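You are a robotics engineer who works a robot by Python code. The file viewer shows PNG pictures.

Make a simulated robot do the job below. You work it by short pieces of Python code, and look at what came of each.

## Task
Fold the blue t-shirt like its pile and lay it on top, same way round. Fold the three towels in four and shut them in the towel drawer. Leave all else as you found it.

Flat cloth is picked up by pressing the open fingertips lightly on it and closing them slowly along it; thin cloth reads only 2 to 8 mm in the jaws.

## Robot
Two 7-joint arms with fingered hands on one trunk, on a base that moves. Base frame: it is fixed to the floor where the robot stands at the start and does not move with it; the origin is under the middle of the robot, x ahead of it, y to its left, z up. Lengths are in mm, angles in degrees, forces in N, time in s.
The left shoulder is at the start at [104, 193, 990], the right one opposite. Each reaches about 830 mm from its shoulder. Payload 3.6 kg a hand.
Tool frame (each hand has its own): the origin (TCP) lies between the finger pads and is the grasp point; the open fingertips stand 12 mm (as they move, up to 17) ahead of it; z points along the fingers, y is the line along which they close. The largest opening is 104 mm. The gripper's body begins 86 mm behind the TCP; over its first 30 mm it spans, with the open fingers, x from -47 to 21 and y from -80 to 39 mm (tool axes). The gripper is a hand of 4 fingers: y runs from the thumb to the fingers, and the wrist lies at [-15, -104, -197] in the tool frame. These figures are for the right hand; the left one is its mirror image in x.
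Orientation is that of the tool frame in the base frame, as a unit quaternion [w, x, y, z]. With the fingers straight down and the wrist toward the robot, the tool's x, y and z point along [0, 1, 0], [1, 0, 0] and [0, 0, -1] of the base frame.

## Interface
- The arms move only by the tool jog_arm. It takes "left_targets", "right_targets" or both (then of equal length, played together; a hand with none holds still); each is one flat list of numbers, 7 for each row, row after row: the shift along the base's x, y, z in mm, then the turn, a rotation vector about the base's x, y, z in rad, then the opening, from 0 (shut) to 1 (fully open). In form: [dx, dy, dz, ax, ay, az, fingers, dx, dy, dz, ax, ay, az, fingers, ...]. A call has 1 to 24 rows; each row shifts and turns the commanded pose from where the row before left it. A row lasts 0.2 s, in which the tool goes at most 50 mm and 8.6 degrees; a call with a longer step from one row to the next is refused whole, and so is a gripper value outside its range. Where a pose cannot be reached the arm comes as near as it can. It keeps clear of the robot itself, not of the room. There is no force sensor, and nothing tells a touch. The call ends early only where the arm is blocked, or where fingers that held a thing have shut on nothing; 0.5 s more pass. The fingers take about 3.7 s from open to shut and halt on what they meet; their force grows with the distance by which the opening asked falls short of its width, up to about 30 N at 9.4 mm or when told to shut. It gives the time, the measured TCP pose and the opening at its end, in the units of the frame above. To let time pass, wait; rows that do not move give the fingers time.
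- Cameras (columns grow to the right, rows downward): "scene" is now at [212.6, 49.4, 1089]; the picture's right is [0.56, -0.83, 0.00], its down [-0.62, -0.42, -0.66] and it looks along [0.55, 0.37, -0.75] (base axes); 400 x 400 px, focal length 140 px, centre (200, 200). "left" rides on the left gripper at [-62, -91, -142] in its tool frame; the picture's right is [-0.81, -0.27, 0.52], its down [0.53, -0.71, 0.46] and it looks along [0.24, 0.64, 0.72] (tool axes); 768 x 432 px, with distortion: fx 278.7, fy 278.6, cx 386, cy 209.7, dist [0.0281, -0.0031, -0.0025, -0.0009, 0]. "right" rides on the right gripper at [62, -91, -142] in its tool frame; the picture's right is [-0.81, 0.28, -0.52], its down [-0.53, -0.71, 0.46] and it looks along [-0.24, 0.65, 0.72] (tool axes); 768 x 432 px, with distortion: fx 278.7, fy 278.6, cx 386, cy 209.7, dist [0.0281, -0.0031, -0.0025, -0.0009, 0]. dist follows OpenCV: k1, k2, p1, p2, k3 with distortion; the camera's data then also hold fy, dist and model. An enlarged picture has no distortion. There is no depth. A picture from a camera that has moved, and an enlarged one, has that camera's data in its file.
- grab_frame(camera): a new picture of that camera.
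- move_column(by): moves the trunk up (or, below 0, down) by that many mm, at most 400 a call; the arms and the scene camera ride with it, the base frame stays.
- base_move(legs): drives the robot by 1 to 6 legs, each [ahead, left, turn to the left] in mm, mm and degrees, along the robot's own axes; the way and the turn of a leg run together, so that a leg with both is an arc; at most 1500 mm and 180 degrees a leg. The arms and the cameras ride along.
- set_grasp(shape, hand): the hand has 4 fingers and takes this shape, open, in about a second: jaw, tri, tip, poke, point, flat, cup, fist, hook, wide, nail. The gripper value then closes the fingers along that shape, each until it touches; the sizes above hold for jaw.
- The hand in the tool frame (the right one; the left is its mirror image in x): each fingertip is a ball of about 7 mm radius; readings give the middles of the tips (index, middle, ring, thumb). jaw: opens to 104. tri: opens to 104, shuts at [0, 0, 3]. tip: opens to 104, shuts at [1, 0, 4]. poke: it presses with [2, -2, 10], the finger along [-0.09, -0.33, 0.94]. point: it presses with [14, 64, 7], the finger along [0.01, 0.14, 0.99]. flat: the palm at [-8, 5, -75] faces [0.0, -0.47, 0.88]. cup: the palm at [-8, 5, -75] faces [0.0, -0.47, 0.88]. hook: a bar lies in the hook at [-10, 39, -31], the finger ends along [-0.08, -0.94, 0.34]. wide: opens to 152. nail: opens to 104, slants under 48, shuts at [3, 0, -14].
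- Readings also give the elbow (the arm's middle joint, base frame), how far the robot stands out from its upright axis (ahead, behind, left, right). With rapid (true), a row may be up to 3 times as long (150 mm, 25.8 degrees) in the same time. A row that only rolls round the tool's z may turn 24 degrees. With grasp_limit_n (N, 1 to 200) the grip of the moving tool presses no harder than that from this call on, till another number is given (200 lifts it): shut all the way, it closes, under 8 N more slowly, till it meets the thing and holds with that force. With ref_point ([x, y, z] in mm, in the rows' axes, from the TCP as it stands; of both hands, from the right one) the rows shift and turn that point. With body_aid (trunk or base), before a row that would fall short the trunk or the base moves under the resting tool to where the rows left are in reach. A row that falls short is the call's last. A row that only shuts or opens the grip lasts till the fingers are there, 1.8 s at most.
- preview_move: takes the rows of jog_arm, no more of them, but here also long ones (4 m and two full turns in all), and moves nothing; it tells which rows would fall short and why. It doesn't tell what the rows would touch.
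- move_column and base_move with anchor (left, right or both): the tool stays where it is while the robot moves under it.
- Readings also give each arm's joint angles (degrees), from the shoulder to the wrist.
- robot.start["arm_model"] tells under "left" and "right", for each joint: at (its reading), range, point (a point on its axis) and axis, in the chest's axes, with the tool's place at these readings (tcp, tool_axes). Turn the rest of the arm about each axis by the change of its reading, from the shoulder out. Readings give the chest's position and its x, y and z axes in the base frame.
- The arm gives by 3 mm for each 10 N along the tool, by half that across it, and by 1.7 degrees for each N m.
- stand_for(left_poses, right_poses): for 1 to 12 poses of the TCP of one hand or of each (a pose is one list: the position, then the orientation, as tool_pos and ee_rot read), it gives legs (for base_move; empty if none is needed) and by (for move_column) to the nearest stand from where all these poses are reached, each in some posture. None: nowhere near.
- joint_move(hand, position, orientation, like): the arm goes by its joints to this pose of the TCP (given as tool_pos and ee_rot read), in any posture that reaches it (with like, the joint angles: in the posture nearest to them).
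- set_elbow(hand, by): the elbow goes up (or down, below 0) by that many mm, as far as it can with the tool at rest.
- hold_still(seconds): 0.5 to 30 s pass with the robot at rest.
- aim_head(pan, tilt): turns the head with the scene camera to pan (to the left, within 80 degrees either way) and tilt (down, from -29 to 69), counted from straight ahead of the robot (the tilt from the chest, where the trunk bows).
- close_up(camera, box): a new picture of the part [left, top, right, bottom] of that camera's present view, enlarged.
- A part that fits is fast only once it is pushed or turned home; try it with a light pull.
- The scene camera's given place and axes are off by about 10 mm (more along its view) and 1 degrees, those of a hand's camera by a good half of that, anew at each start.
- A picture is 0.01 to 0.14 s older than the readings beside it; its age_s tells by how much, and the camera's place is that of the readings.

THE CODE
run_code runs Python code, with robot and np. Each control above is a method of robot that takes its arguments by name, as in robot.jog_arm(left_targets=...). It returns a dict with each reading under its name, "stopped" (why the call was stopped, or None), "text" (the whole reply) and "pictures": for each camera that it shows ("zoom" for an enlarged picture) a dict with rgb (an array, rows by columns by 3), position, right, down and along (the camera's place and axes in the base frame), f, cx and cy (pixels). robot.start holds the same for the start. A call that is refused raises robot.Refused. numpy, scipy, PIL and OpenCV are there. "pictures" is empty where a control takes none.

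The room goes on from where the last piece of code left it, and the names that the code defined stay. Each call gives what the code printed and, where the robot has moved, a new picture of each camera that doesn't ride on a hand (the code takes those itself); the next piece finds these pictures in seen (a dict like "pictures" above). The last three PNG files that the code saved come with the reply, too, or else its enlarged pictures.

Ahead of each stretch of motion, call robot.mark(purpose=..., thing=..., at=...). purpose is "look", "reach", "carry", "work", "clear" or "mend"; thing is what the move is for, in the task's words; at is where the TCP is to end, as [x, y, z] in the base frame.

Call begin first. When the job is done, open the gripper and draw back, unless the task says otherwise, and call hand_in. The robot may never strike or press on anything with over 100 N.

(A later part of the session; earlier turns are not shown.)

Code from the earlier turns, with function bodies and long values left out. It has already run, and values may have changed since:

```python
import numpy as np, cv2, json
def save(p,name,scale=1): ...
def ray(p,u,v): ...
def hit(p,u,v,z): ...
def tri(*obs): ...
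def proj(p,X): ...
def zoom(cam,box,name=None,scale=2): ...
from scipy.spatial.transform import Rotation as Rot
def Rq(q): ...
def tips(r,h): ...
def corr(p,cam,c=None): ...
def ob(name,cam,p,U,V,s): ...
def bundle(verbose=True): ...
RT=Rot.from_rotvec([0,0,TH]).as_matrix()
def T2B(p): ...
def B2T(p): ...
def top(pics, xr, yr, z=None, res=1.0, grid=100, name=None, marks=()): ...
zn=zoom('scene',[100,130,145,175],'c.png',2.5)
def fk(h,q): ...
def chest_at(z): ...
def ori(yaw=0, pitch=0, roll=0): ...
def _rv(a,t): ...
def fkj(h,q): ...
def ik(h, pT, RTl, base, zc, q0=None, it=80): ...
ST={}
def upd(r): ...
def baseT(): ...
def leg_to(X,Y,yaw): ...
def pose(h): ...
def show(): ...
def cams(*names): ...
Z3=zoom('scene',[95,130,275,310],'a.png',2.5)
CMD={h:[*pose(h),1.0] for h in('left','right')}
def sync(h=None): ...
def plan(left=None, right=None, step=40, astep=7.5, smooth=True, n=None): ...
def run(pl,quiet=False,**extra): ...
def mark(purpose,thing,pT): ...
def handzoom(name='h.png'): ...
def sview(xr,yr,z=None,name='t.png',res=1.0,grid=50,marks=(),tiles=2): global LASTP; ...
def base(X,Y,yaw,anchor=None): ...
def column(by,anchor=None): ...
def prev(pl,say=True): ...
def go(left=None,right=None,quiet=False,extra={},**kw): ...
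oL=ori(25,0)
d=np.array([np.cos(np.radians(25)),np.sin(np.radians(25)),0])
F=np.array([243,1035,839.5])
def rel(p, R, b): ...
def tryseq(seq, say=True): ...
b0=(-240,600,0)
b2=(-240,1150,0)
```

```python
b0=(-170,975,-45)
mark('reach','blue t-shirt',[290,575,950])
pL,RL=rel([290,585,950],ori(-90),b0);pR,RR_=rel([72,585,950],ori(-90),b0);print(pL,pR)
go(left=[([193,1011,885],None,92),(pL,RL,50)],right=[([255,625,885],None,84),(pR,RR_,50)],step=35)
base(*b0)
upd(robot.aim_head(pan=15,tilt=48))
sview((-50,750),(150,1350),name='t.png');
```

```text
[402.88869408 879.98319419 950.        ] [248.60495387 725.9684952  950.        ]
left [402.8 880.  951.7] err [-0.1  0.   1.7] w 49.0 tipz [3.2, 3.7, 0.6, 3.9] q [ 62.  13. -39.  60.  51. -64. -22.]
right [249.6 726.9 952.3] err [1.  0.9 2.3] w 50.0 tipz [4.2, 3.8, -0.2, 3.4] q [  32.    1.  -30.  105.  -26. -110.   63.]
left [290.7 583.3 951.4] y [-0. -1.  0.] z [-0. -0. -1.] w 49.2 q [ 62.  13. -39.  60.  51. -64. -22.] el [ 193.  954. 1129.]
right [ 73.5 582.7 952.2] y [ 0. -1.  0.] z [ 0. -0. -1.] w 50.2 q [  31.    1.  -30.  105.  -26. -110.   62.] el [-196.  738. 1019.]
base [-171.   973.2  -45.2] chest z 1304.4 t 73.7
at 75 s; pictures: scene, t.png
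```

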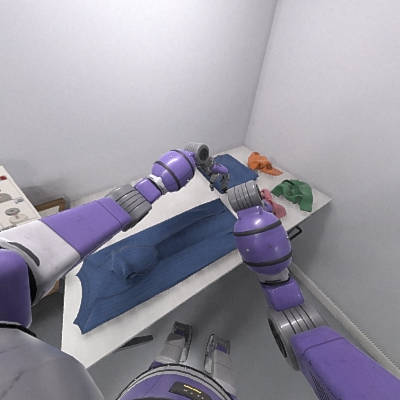

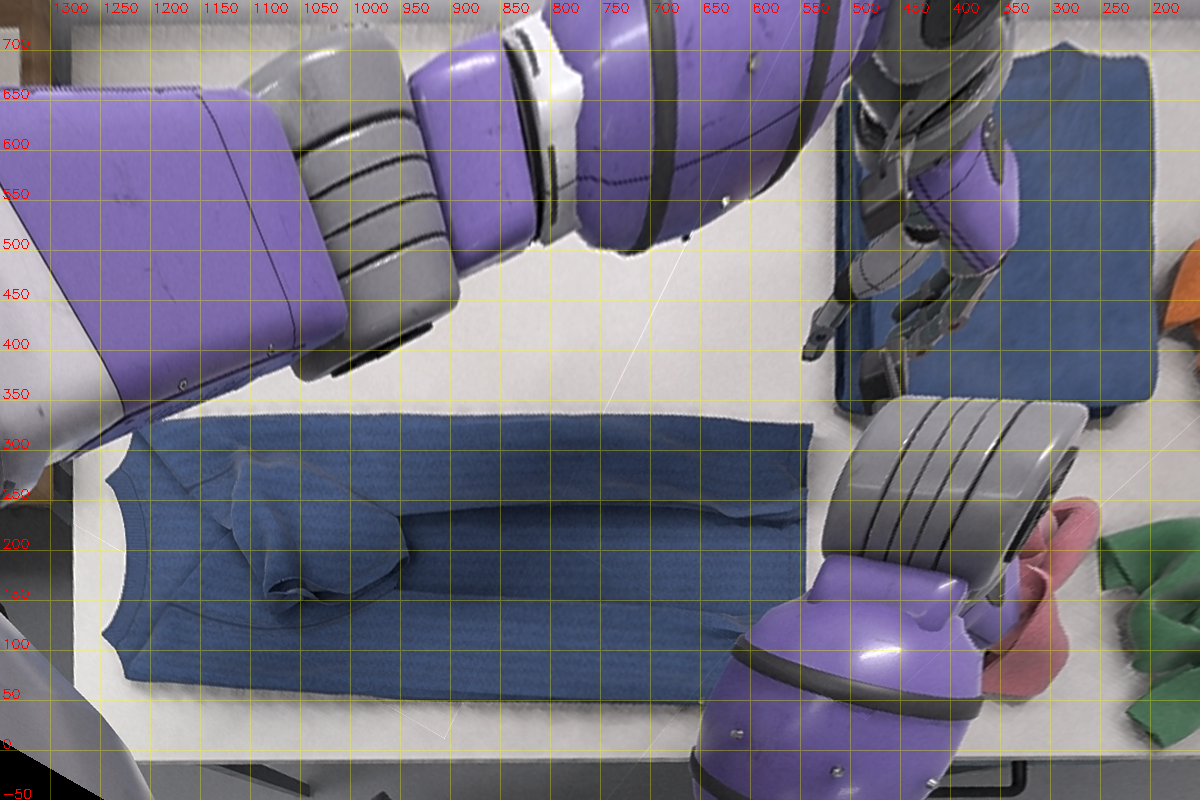

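```python
L,R=cams('left','right');save(np.vstack([L['rgb'],R['rgb']]),'b.png',1.5)
a=top([corr(L,'left')],(0,360),(480,700),z=826,res=0.5,grid=20,name='a.png');
a=top([corr(R,'right')],(0,360),(480,700),z=826,res=0.5,grid=20,name='c.png');
```

```text
at 75 s; pictures: b.png, a.png, c.png
```

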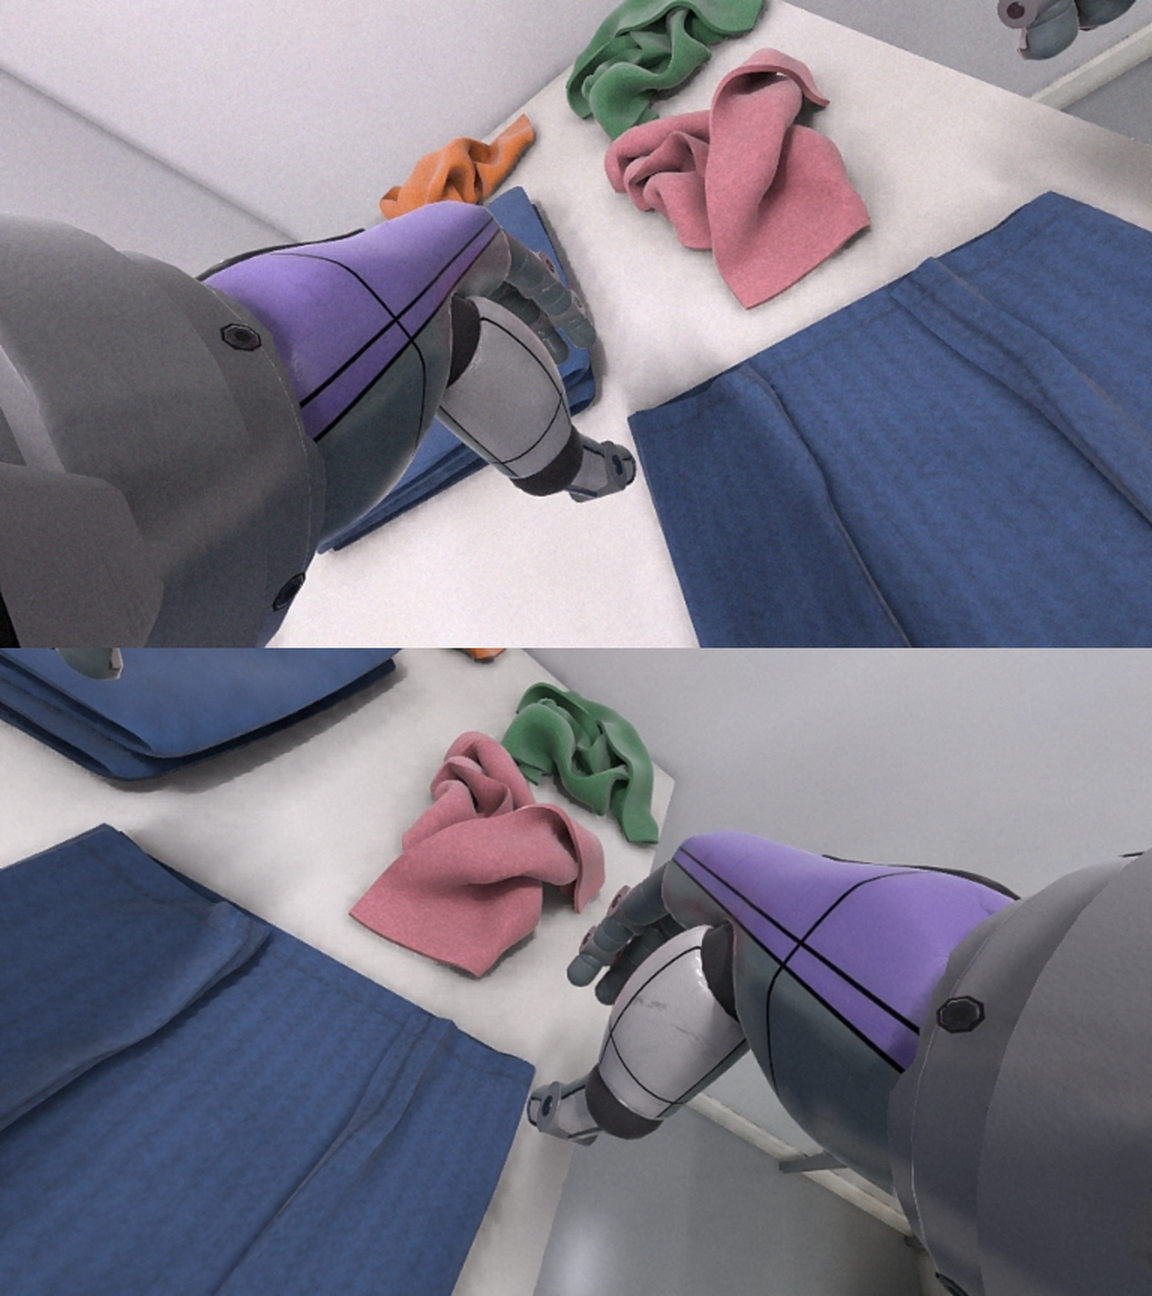

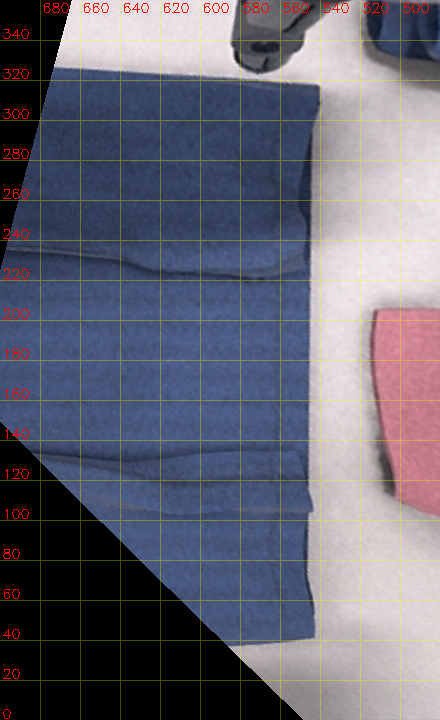

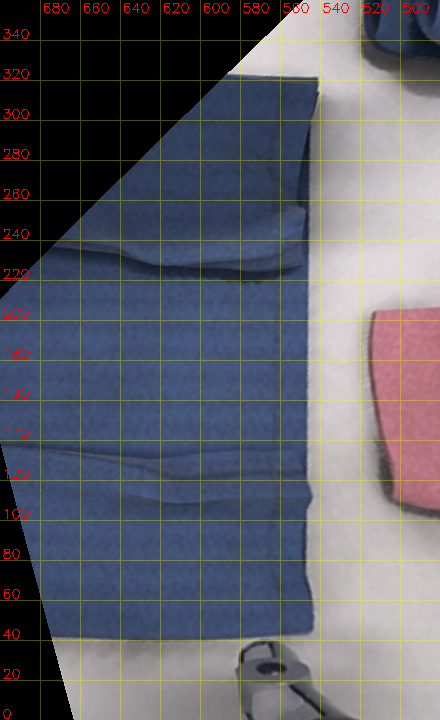

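```python
mark('reach','blue t-shirt',[290,577,833])
go(left=[([290,577,860],ori(-90),37),([290,577,832.5],None,37)],right=[([76,577,860],ori(-90),37),([76,577,832.5],None,37)],step=20)
for h in('left','right'): print(B2T(tips(ST,h)).round(1))
go(left=[(None,None,0)],right=[(None,None,0)],n=10)
handzoom();
```

```text
left [289.7 577.1 834.7] err [-0.3  0.1  2.2] w 35.8 tipz [3.9, 2.8, 0.0, 2.7] q [ 63.   2. -37.  27.  57. -45. -44.]
right [ 76.6 576.6 835.5] err [ 0.6 -0.4  3. ] w 38.5 tipz [3.9, 3.9, 0.9, 3.2] q [ 28.   4. -34.  88. -24. -92.  76.]
[[283.  552.3 831. ]
 [300.7 551.9 832.1]
 [317.2 550.5 834.9]
 [290.1 603.3 831.8]]
[[ 82.7 550.4 831.9]
 [ 65.  550.8 831.8]
 [ 49.9 550.3 834.7]
 [ 76.8 603.3 832.1]]
left [290.9 577.3 834. ] err [0.9 0.3 1.5] w 4.8 tipz [3.8, 2.0, -0.1, 1.0] q [ 63.   2. -37.  27.  57. -45. -44.]
right [ 77.2 577.  834.4] err [1.2 0.  1.9] w 5.5 tipz [3.2, 3.3, 0.8, -1.1] q [ 28.   4. -34.  88. -24. -91.  76.]
at 80 s; pictures: scene, h.png
```

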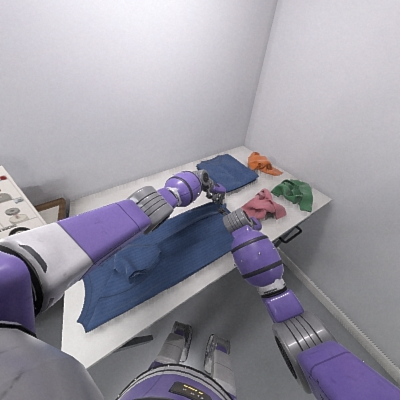

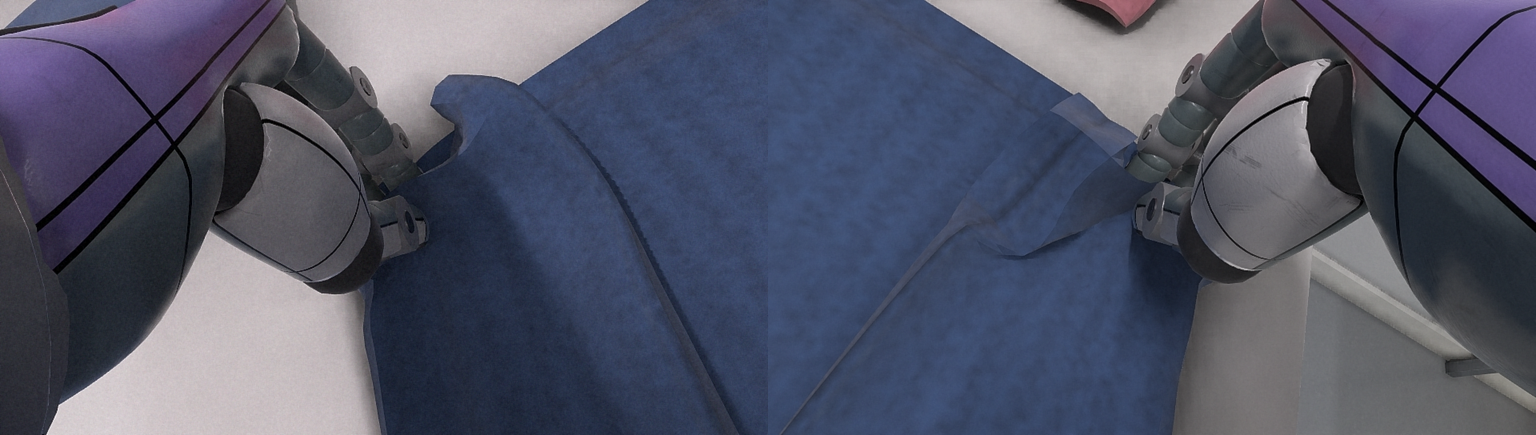

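```python
mark('work','blue t-shirt',[300,1190,850])
go(left=[([291,585,870],None),([292,610,920],ori(-90,4))],right=[([75,585,870],None),([75,610,920],ori(-90,4))],step=22)
L,R=cams('left','right');save(np.vstack([L['rgb'],R['rgb']]),'b.png',1.5);zoom('scene',[160,150,290,280],'z.png',2.5);
```

```text
left [292.2 610.9 920.3] err [0.2 0.9 0.3] w 0.5 tipz [4.4, 3.4, 1.2, 2.6] q [ 54.  17. -36.  67.  52. -59. -24.]
right [ 75.4 610.1 920.6] err [0.4 0.1 0.6] w 1.2 tipz [4.0, 2.8, 0.6, 0.6] q [  28.    2.  -38.  104.  -29. -107.   71.]
at 82 s; pictures: scene, b.png, z.png
```

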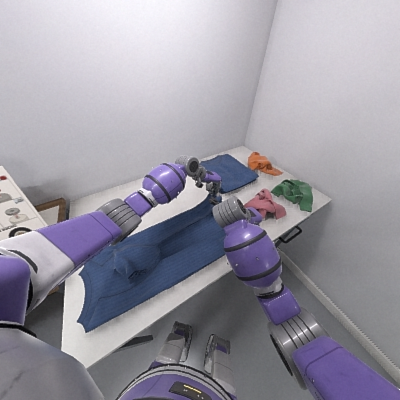

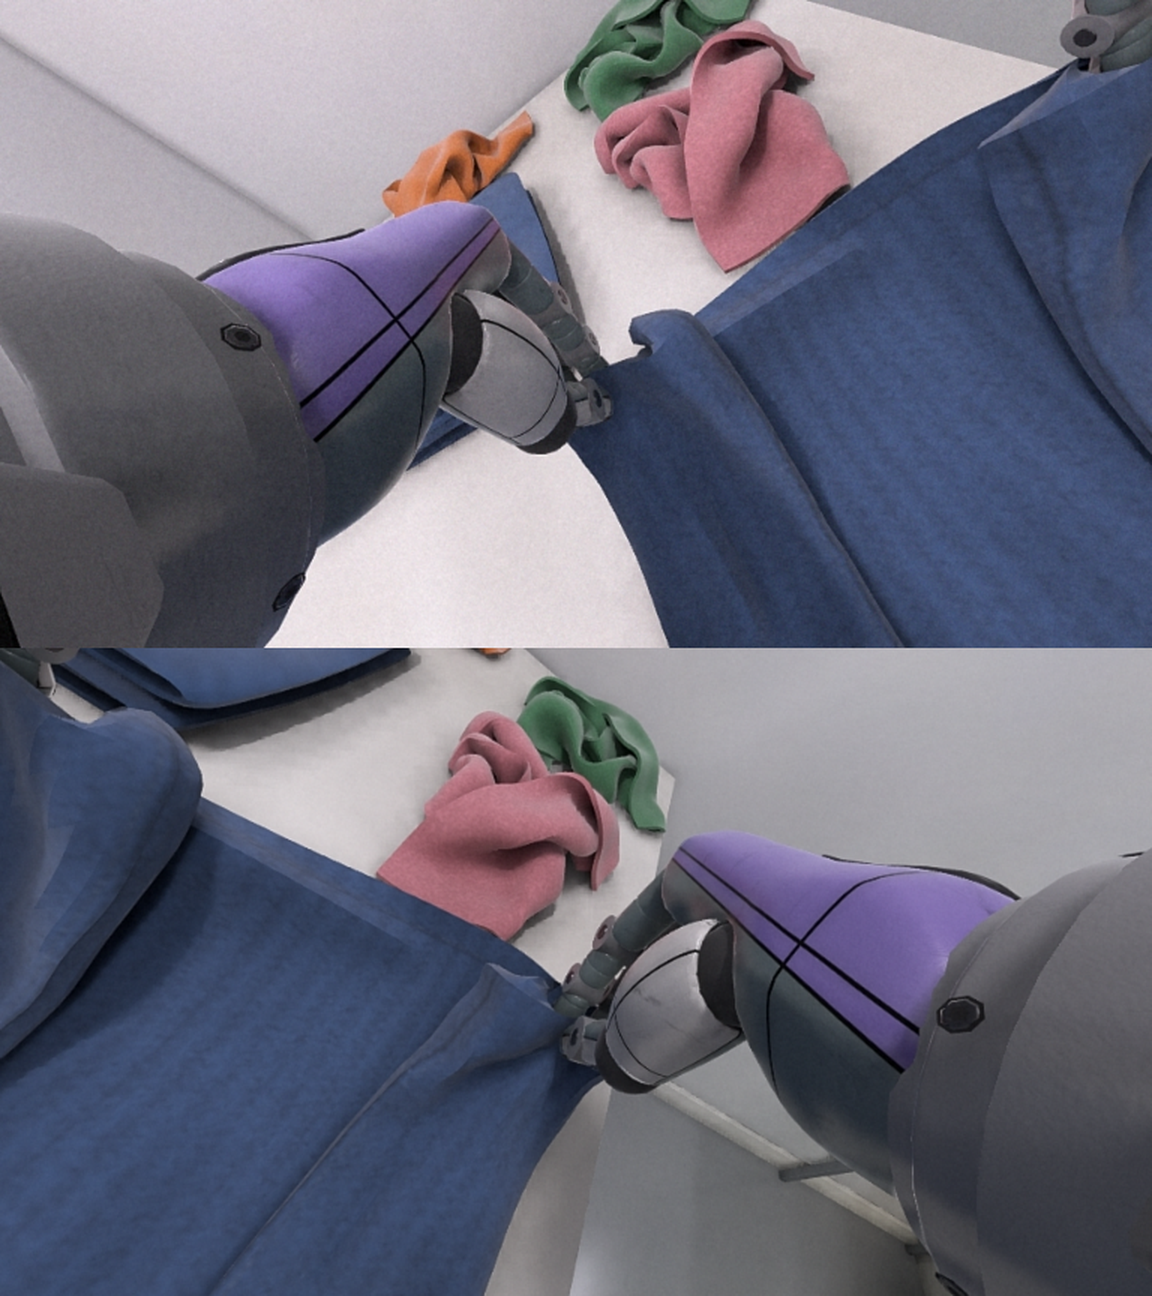

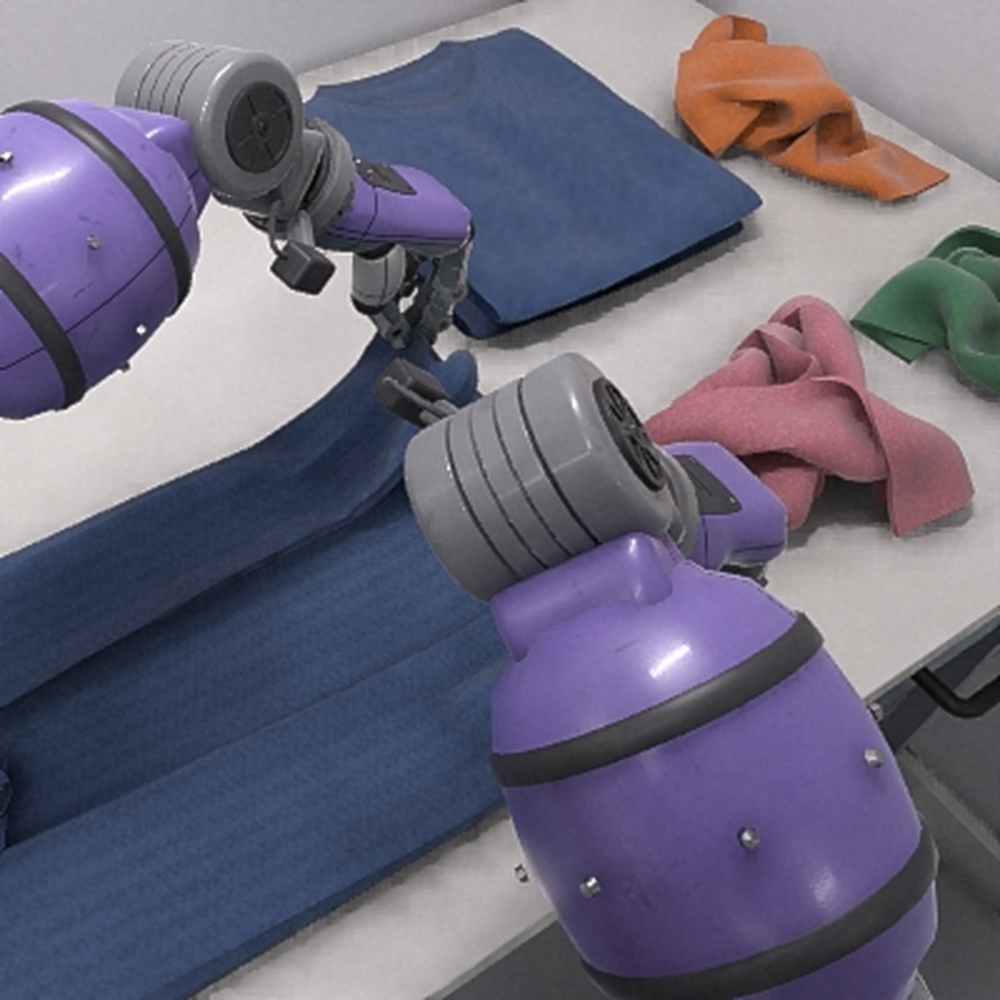

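```python
b2=(-170,1455,-45)
tryseq([(baseT(),([305,670,1005],ori(-90,16)),([62,670,1005],ori(-90,16))),(b2,([305,1170,920],ori(-90,26)),([75,1170,920],ori(-90,26))),(b2,([300,1182,856],ori(-90,35)),([88,1182,856],ori(-90,35)))])
go(left=[([305,670,1005],ori(-90,16))],right=[([62,670,1005],ori(-90,16))],step=25)
L,R=cams('left','right');save(np.vstack([L['rgb'],R['rgb']]),'b.png',1.5);sview((-50,500),(450,1350));
```

```text
every row is in reach
left [ 305.2  670.5 1004.8] err [ 0.2  0.5 -0.2] w 0.2 tipz [4.4, 3.4, 1.2, 1.3] q [ 45.  32. -28.  92.  61. -59. -21.]
right [  62.   669.5 1004.8] err [-0.  -0.5 -0.2] w 0.2 tipz [4.0, 4.1, 0.6, 0.6] q [ 101.    7. -117.  115.   57. -115.  156.]
at 85 s; pictures: scene, b.png, t.png
```

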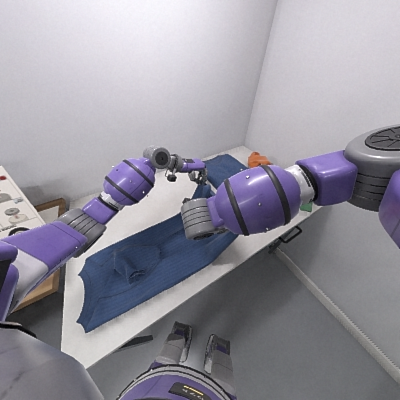

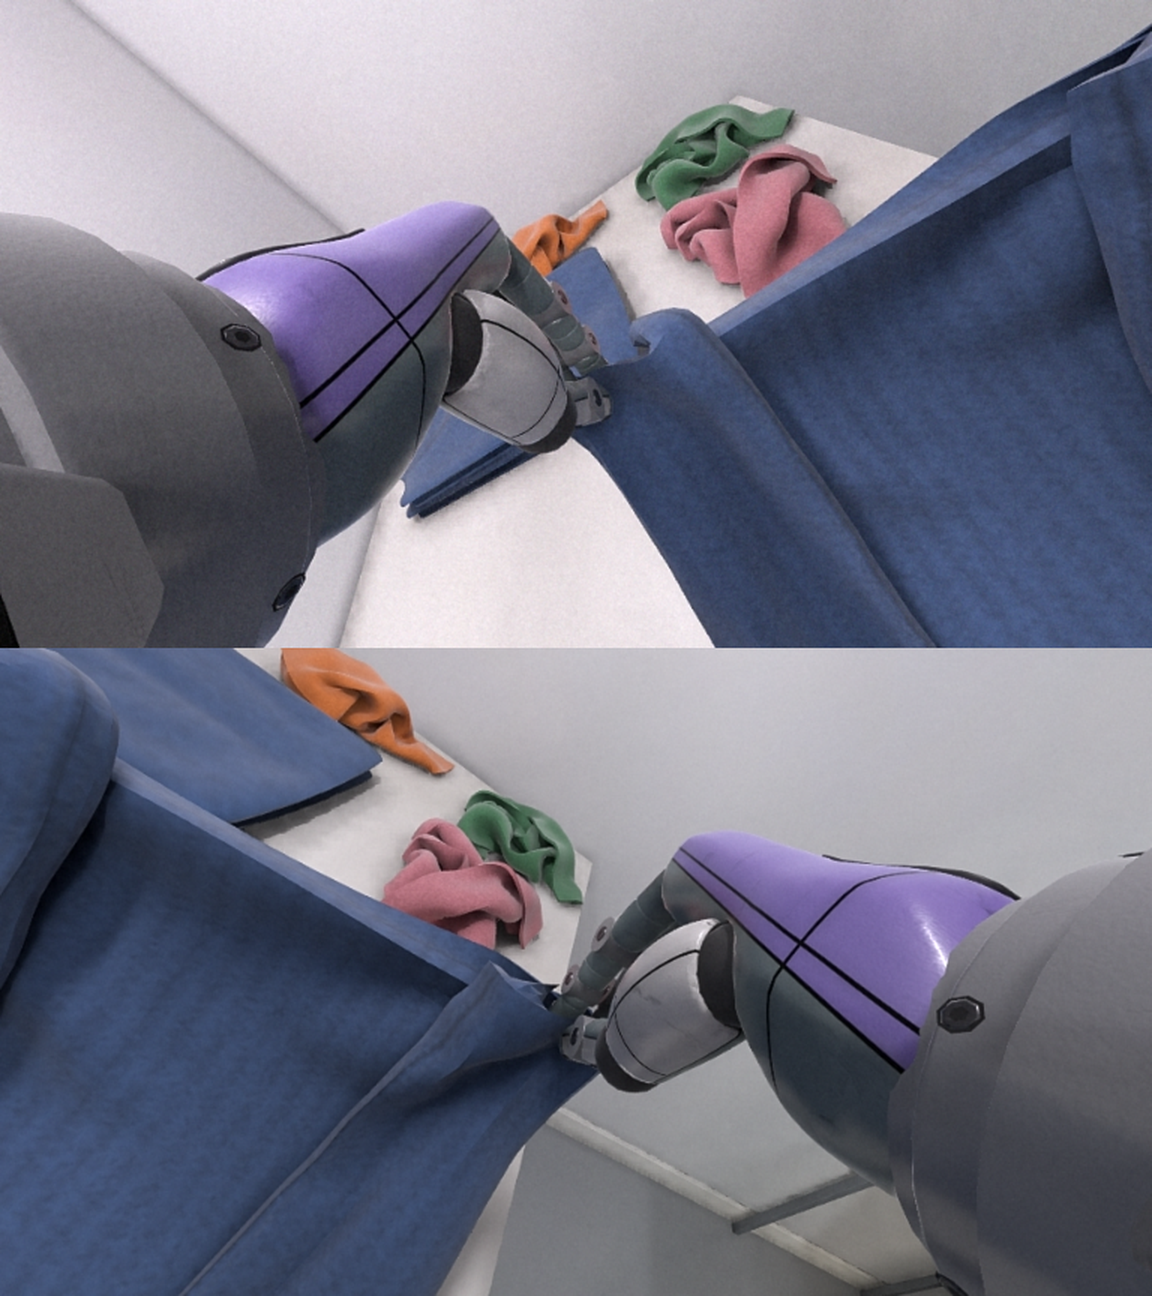

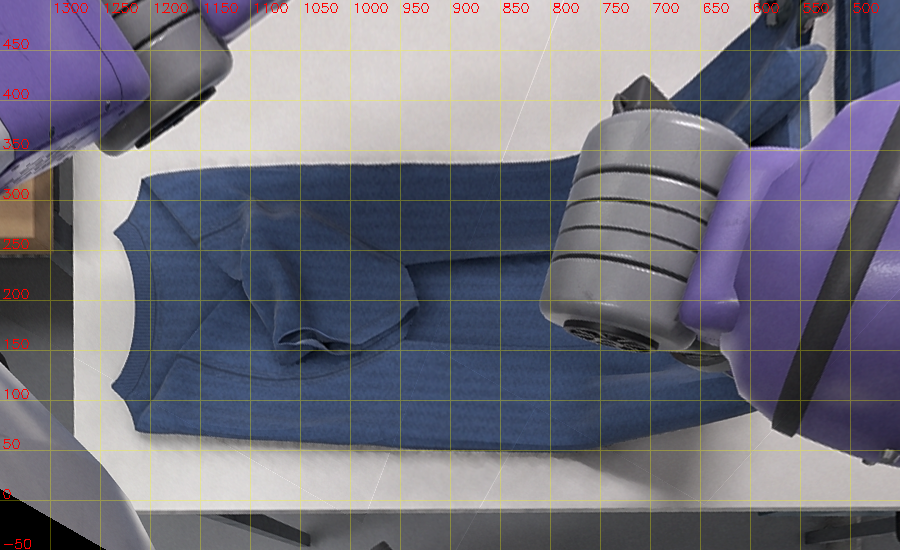

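```python
b=baseT();b2=(b[0]+3,b[1]+450,b[2])
if tryseq([(b2,([308,1150,930],ori(-90,26)),([72,1150,930],ori(-90,26))),(b2,([300,1172,858],ori(-90,35)),([84,1172,858],ori(-90,35)))]):
    base(*b2)
L,R=cams('left','right');save(np.vstack([L['rgb'],R['rgb']]),'b.png',1.5);
```

```text
every row is in reach
STOPPED: stopped in leg 1: the robot was blocked (the scanner: something stands in the base's way); the commanded pose is now the measured one
left [ 305.9  743.8 1005.2] y [ 0.   -0.96  0.27] z [ 0.   -0.27 -0.96] w 0.2 q [ 46.  32. -28.  92.  61. -59. -21.] el [ 210. 1155. 1093.]
right [  63.2  743.3 1004.9] y [ 0.   -0.96  0.28] z [ 0.   -0.28 -0.96] w 0.2 q [ 100.    7. -116.  115.   57. -115.  156.] el [ -84.  671. 1287.]
base [-171.3 1043.1  -45. ] chest z 1304.0 t 89.0
at 89 s; pictures: scene, b.png
```

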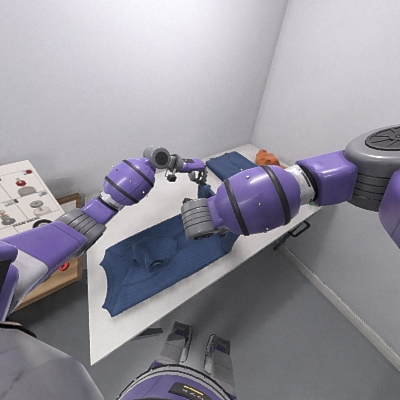

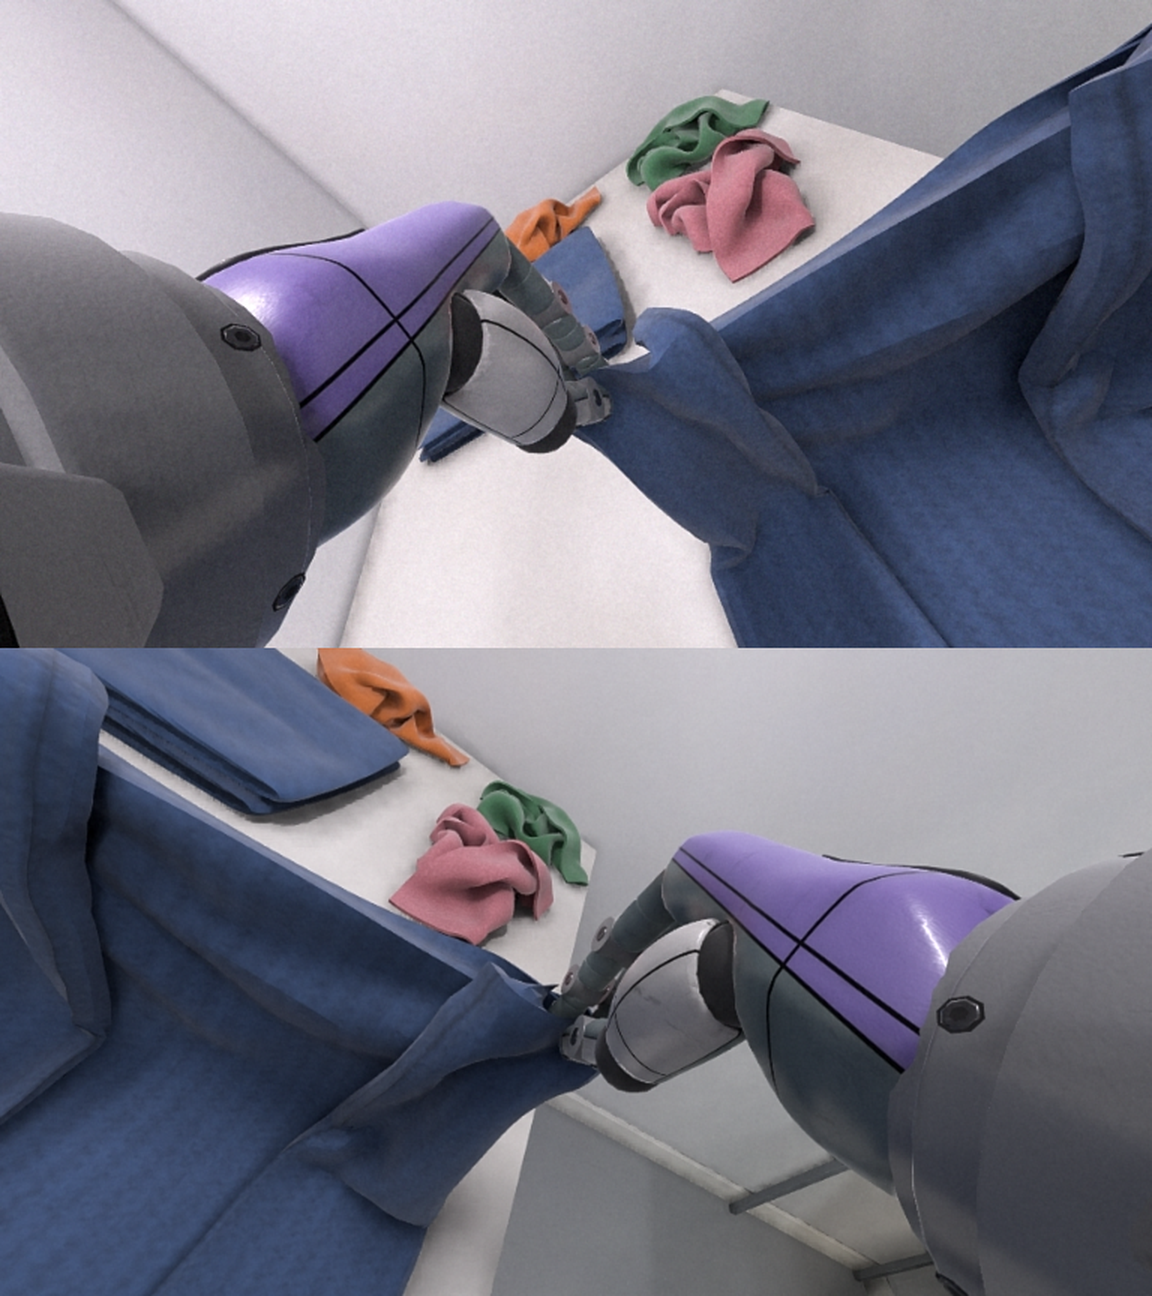

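```python
b1=(-295,1060,-45)
cl,cr=CMD['left'][:2],CMD['right'][:2]
ok=tryseq([(b1,cl,cr)])
b2=(-295,1440,-45)
tryseq([(b1,cl,cr),(b2,([308,1150,930],ori(-90,26)),([72,1150,930],ori(-90,26))),(b2,([300,1172,858],ori(-90,35)),([84,1172,858],ori(-90,35)))])
if ok: base(*b1,anchor='both')
```

```text
every row is in reach
left hand would fall short: row 3 (row 3: the arm is stretched; short by 9.0 mm and 1.0 degrees; the last pose is in reach with the trunk moved by -50.0 mm; with body_aid the robot looks for a place from which the rows are in reach)
right hand would fall short: row 3 (row 3: the arm would meet the robot's body; short by 20.0 mm and 2.0 degrees; no clear posture reaches the last pose from here; it does with the base 71.0 mm ahead and 71.0 to the left; it does with the tool turned by [13.0, -3.0, 6.0] degrees about the base axes; with body_aid the robot looks for a place from which the rows are in reach)
left [ 306.2  742.8 1005.2] y [ 0.   -0.96  0.27] z [-0.   -0.27 -0.96] w 0.2 q [ 64.  25. -26.  51.  74. -60. -50.] el [ 113. 1098. 1150.]
right [  63.3  742.2 1004.8] y [-0.   -0.96  0.28] z [ 0.   -0.28 -0.96] w 0.2 q [ 100.   -6. -114.   83.   55. -104.  137.] el [-164.  738. 1284.]
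base [-297.2 1062.6  -45.2] chest z 1303.8 t 92.2
at 92 s; pictures: scene
```

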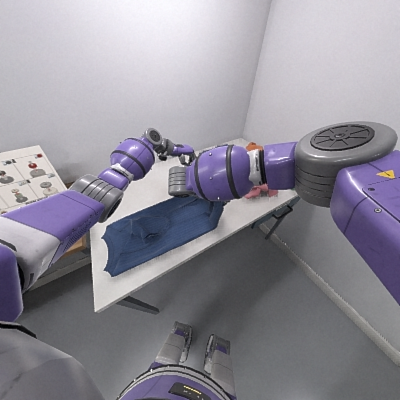

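```python
b=baseT()
base(b[0]+3,b[1]+385,b[2])
L,R=cams('left','right');save(np.vstack([L['rgb'],R['rgb']]),'b.png',1.5);sview((-50,500),(700,1350));
```

```text
left [ 310.5 1124.4 1005.5] y [ 0.   -0.96  0.27] z [ 0.   -0.27 -0.96] w 0.2 q [ 64.  25. -26.  51.  74. -60. -50.] el [ 117. 1480. 1150.]
right [  67.5 1123.8 1005.1] y [-0.   -0.96  0.28] z [ 0.   -0.28 -0.96] w 0.2 q [ 100.   -6. -114.   83.   55. -104.  137.] el [-159. 1119. 1284.]
base [-291.9 1447.5  -45.4] chest z 1303.8 t 95.8
at 96 s; pictures: scene, b.png, t.png
```

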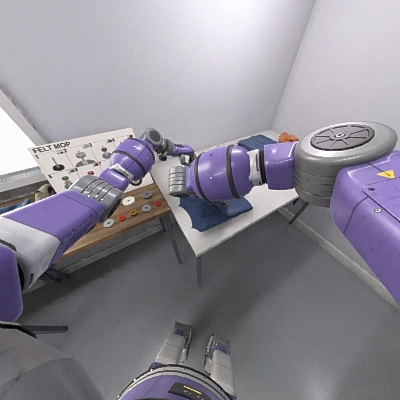

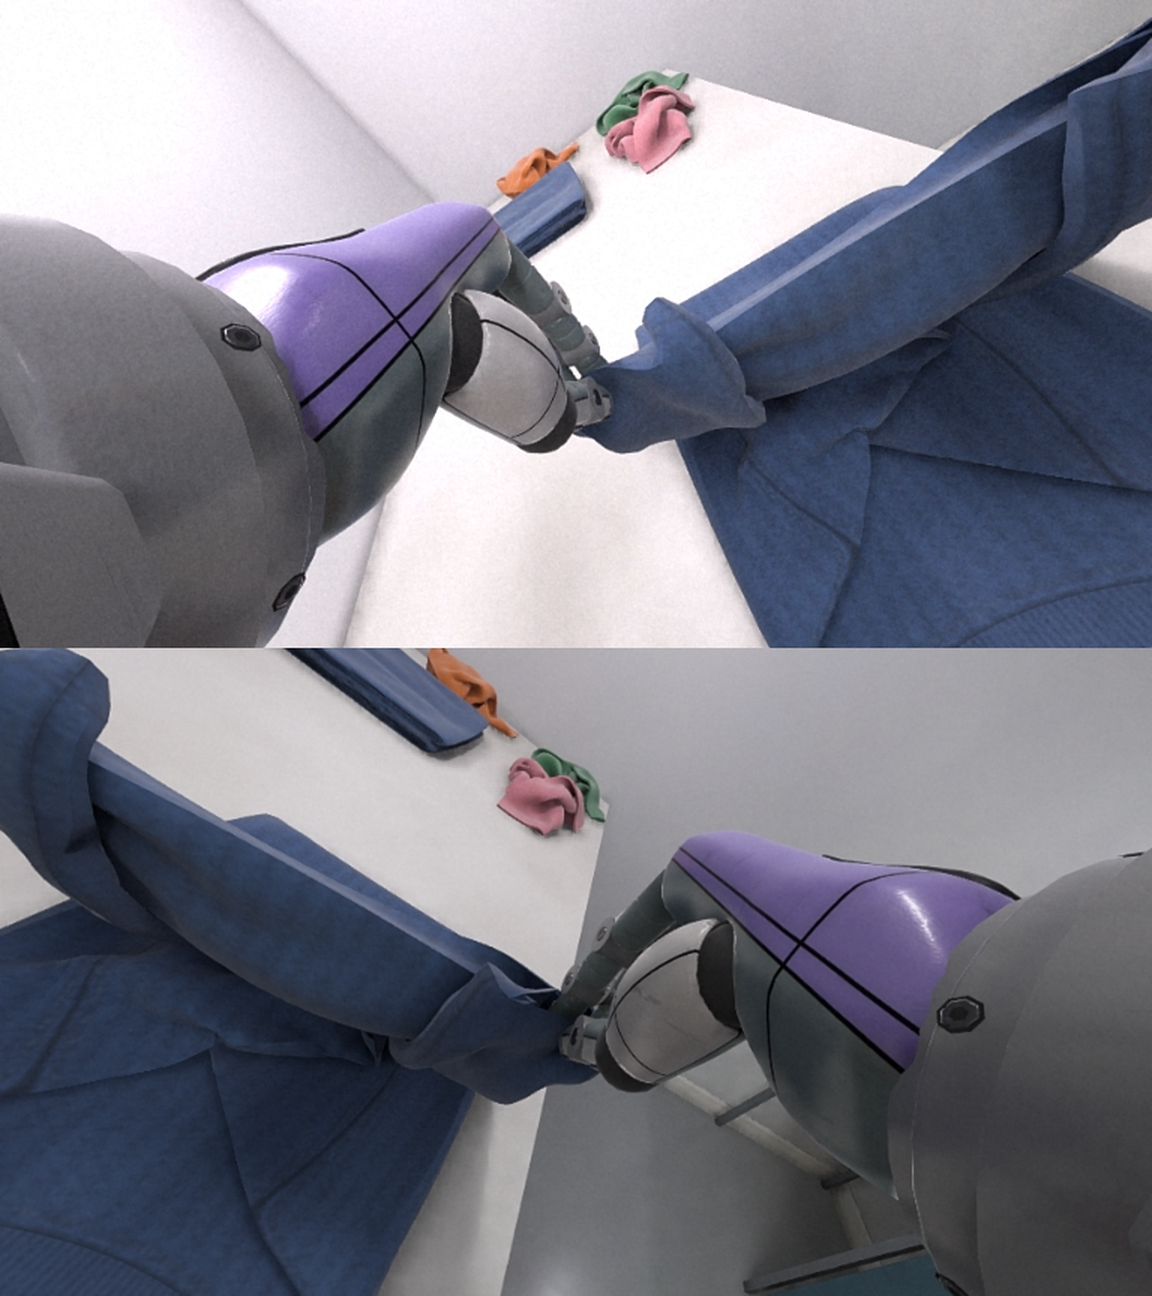

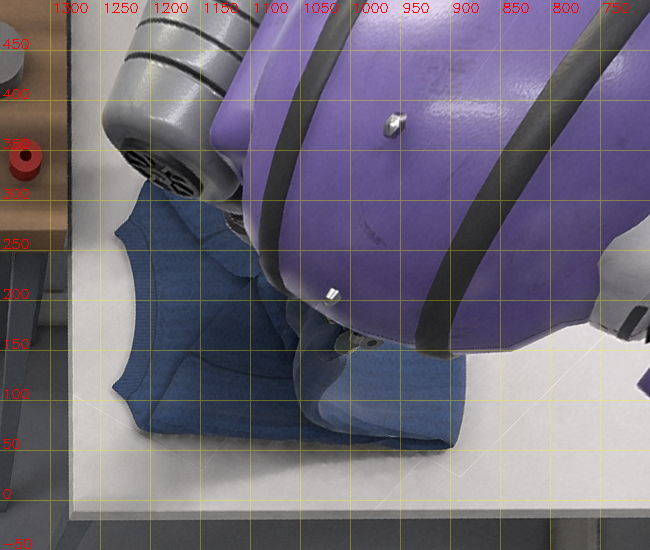

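```python
X,e=tri((corr(zn,'scene'),103/2.5,503/2.5),(corr(Z3,'scene'),127/2.5,444/2.5));print('bench corner',B2T(X),e)
for p in(16,22,28):
    print(p);prev(plan(left=[([308,1158,930],ori(-90,(p+16)/2)),([299,1170,860],ori(-90,p))],right=[([72,1158,930],ori(-90,(p+16)/2)),([86,1170,860],ori(-90,p))],step=22))
```

```text
bench corner [ 235.98063278 1284.82429186  860.6       ] [0.4, 0.4]
16
8 rows every row is in reach
22
8 rows every row is in reach
28
8 rows every row is in reach
at 96 s; pictures: scene
```

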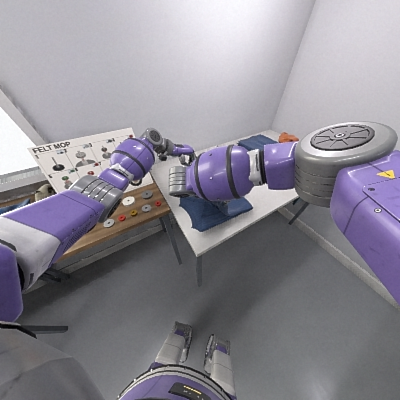

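```python
p=24
go(left=[([308,1158,930],ori(-90,(p+16)/2)),([299,1170,860],ori(-90,p))],right=[([72,1158,930],ori(-90,(p+16)/2)),([86,1170,860],ori(-90,p))],step=22)
L,R=cams('left','right');save(np.vstack([L['rgb'],R['rgb']]),'b.png',1.5);sview((-50,450),(800,1350),z=830);zoom('scene',[160,160,280,280],'z.png',2.5);
```

```text
left [ 298.8 1169.2  860. ] err [-0.2 -0.8 -0. ] w 0.2 tipz [4.4, 3.4, 1.2, 1.3] q [ 52.  21. -14.  32.  91. -53. -88.]
right [  86.  1169.6  859.4] err [-0.  -0.4 -0.6] w 0.2 tipz [4.0, 4.1, 0.6, 0.6] q [  64.  -20. -106.   46.   15. -102.  127.]
at 98 s; pictures: scene, b.png, t.png, z.png
```

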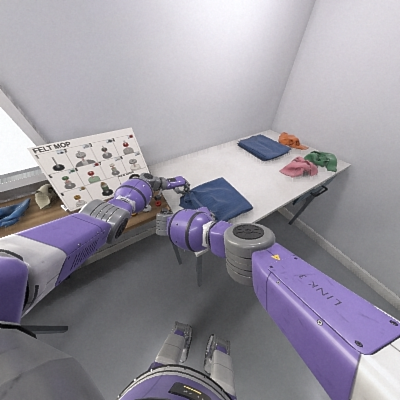

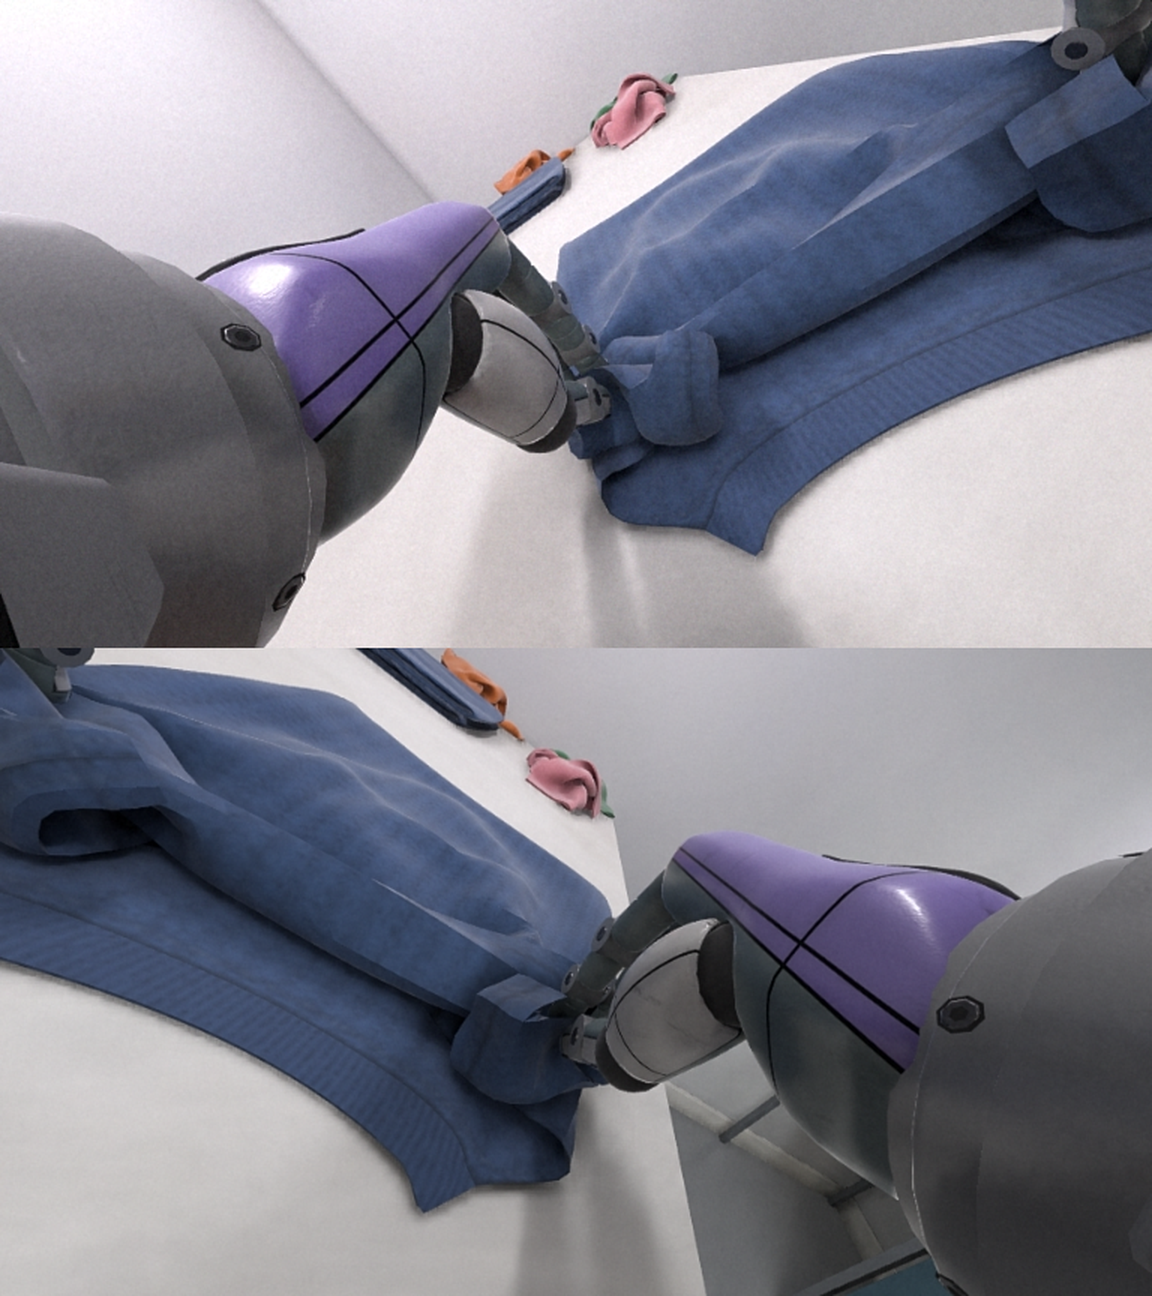

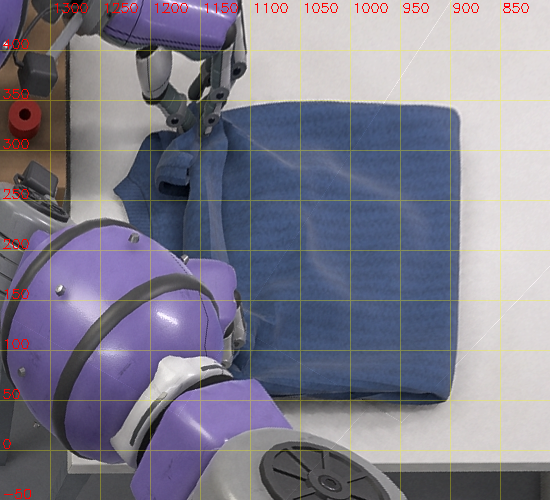

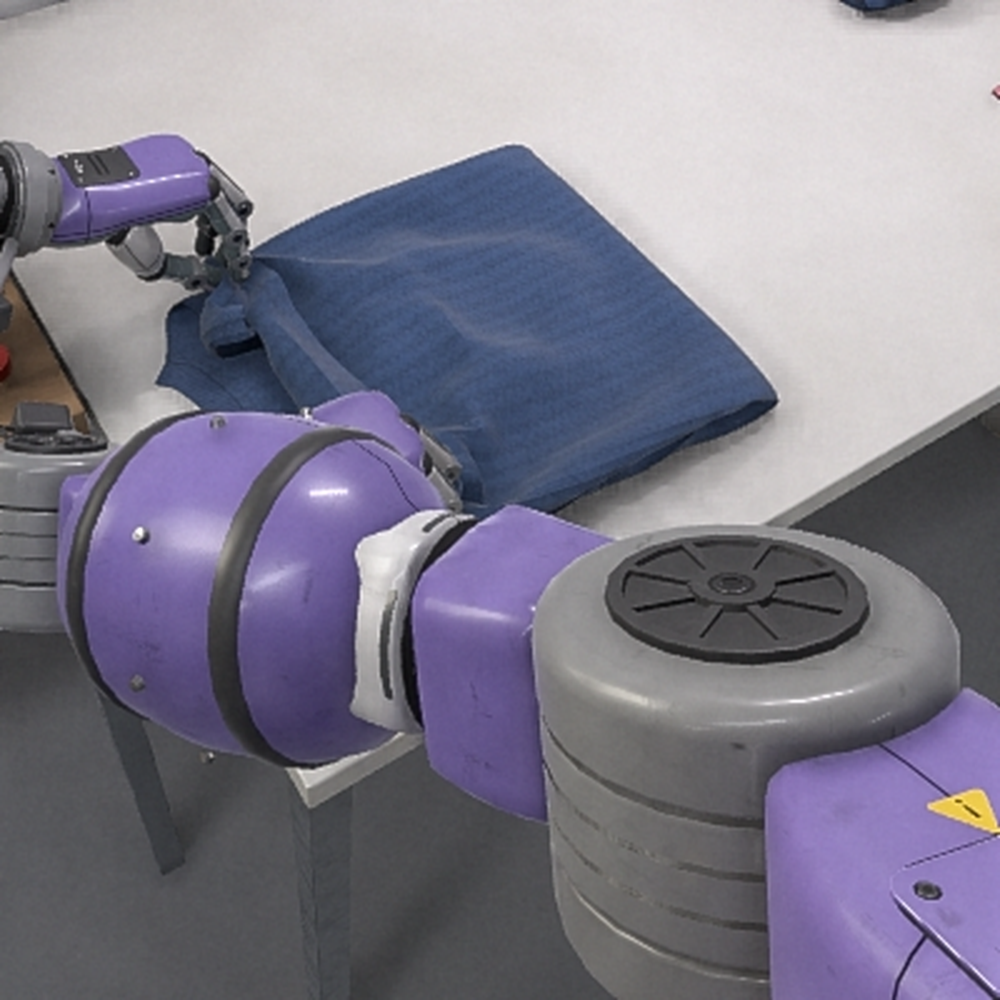

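```python
mark('clear','blue t-shirt',[280,1150,920])
go(left=[([299,1178,856],None,14),([299,1190,858],None,26),([296,1196,885],ori(-90,18),26),([275,1150,925],ori(-90,6),16)],right=[([86,1178,856],None,14),([86,1190,858],None,26),([88,1196,885],ori(-90,18),26),([110,1150,925],ori(-90,6),16)],step=11)
L,R=cams('left','right');save(np.vstack([L['rgb'],R['rgb']]),'b.png',1.5);
```

```text
left [ 274.7 1149.5  924.4] err [-0.3 -0.5 -0.6] w 17.2 tipz [4.0, 3.5, 0.1, 2.1] q [ 57.  25. -30.  56.  67. -59. -45.]
right [ 110.2 1149.4  924.8] err [ 0.2 -0.6 -0.2] w 15.0 tipz [4.4, 4.4, 0.1, 3.3] q [  71.  -10.  -86.   62.   21. -103.  114.]
at 101 s; pictures: scene, b.png
```

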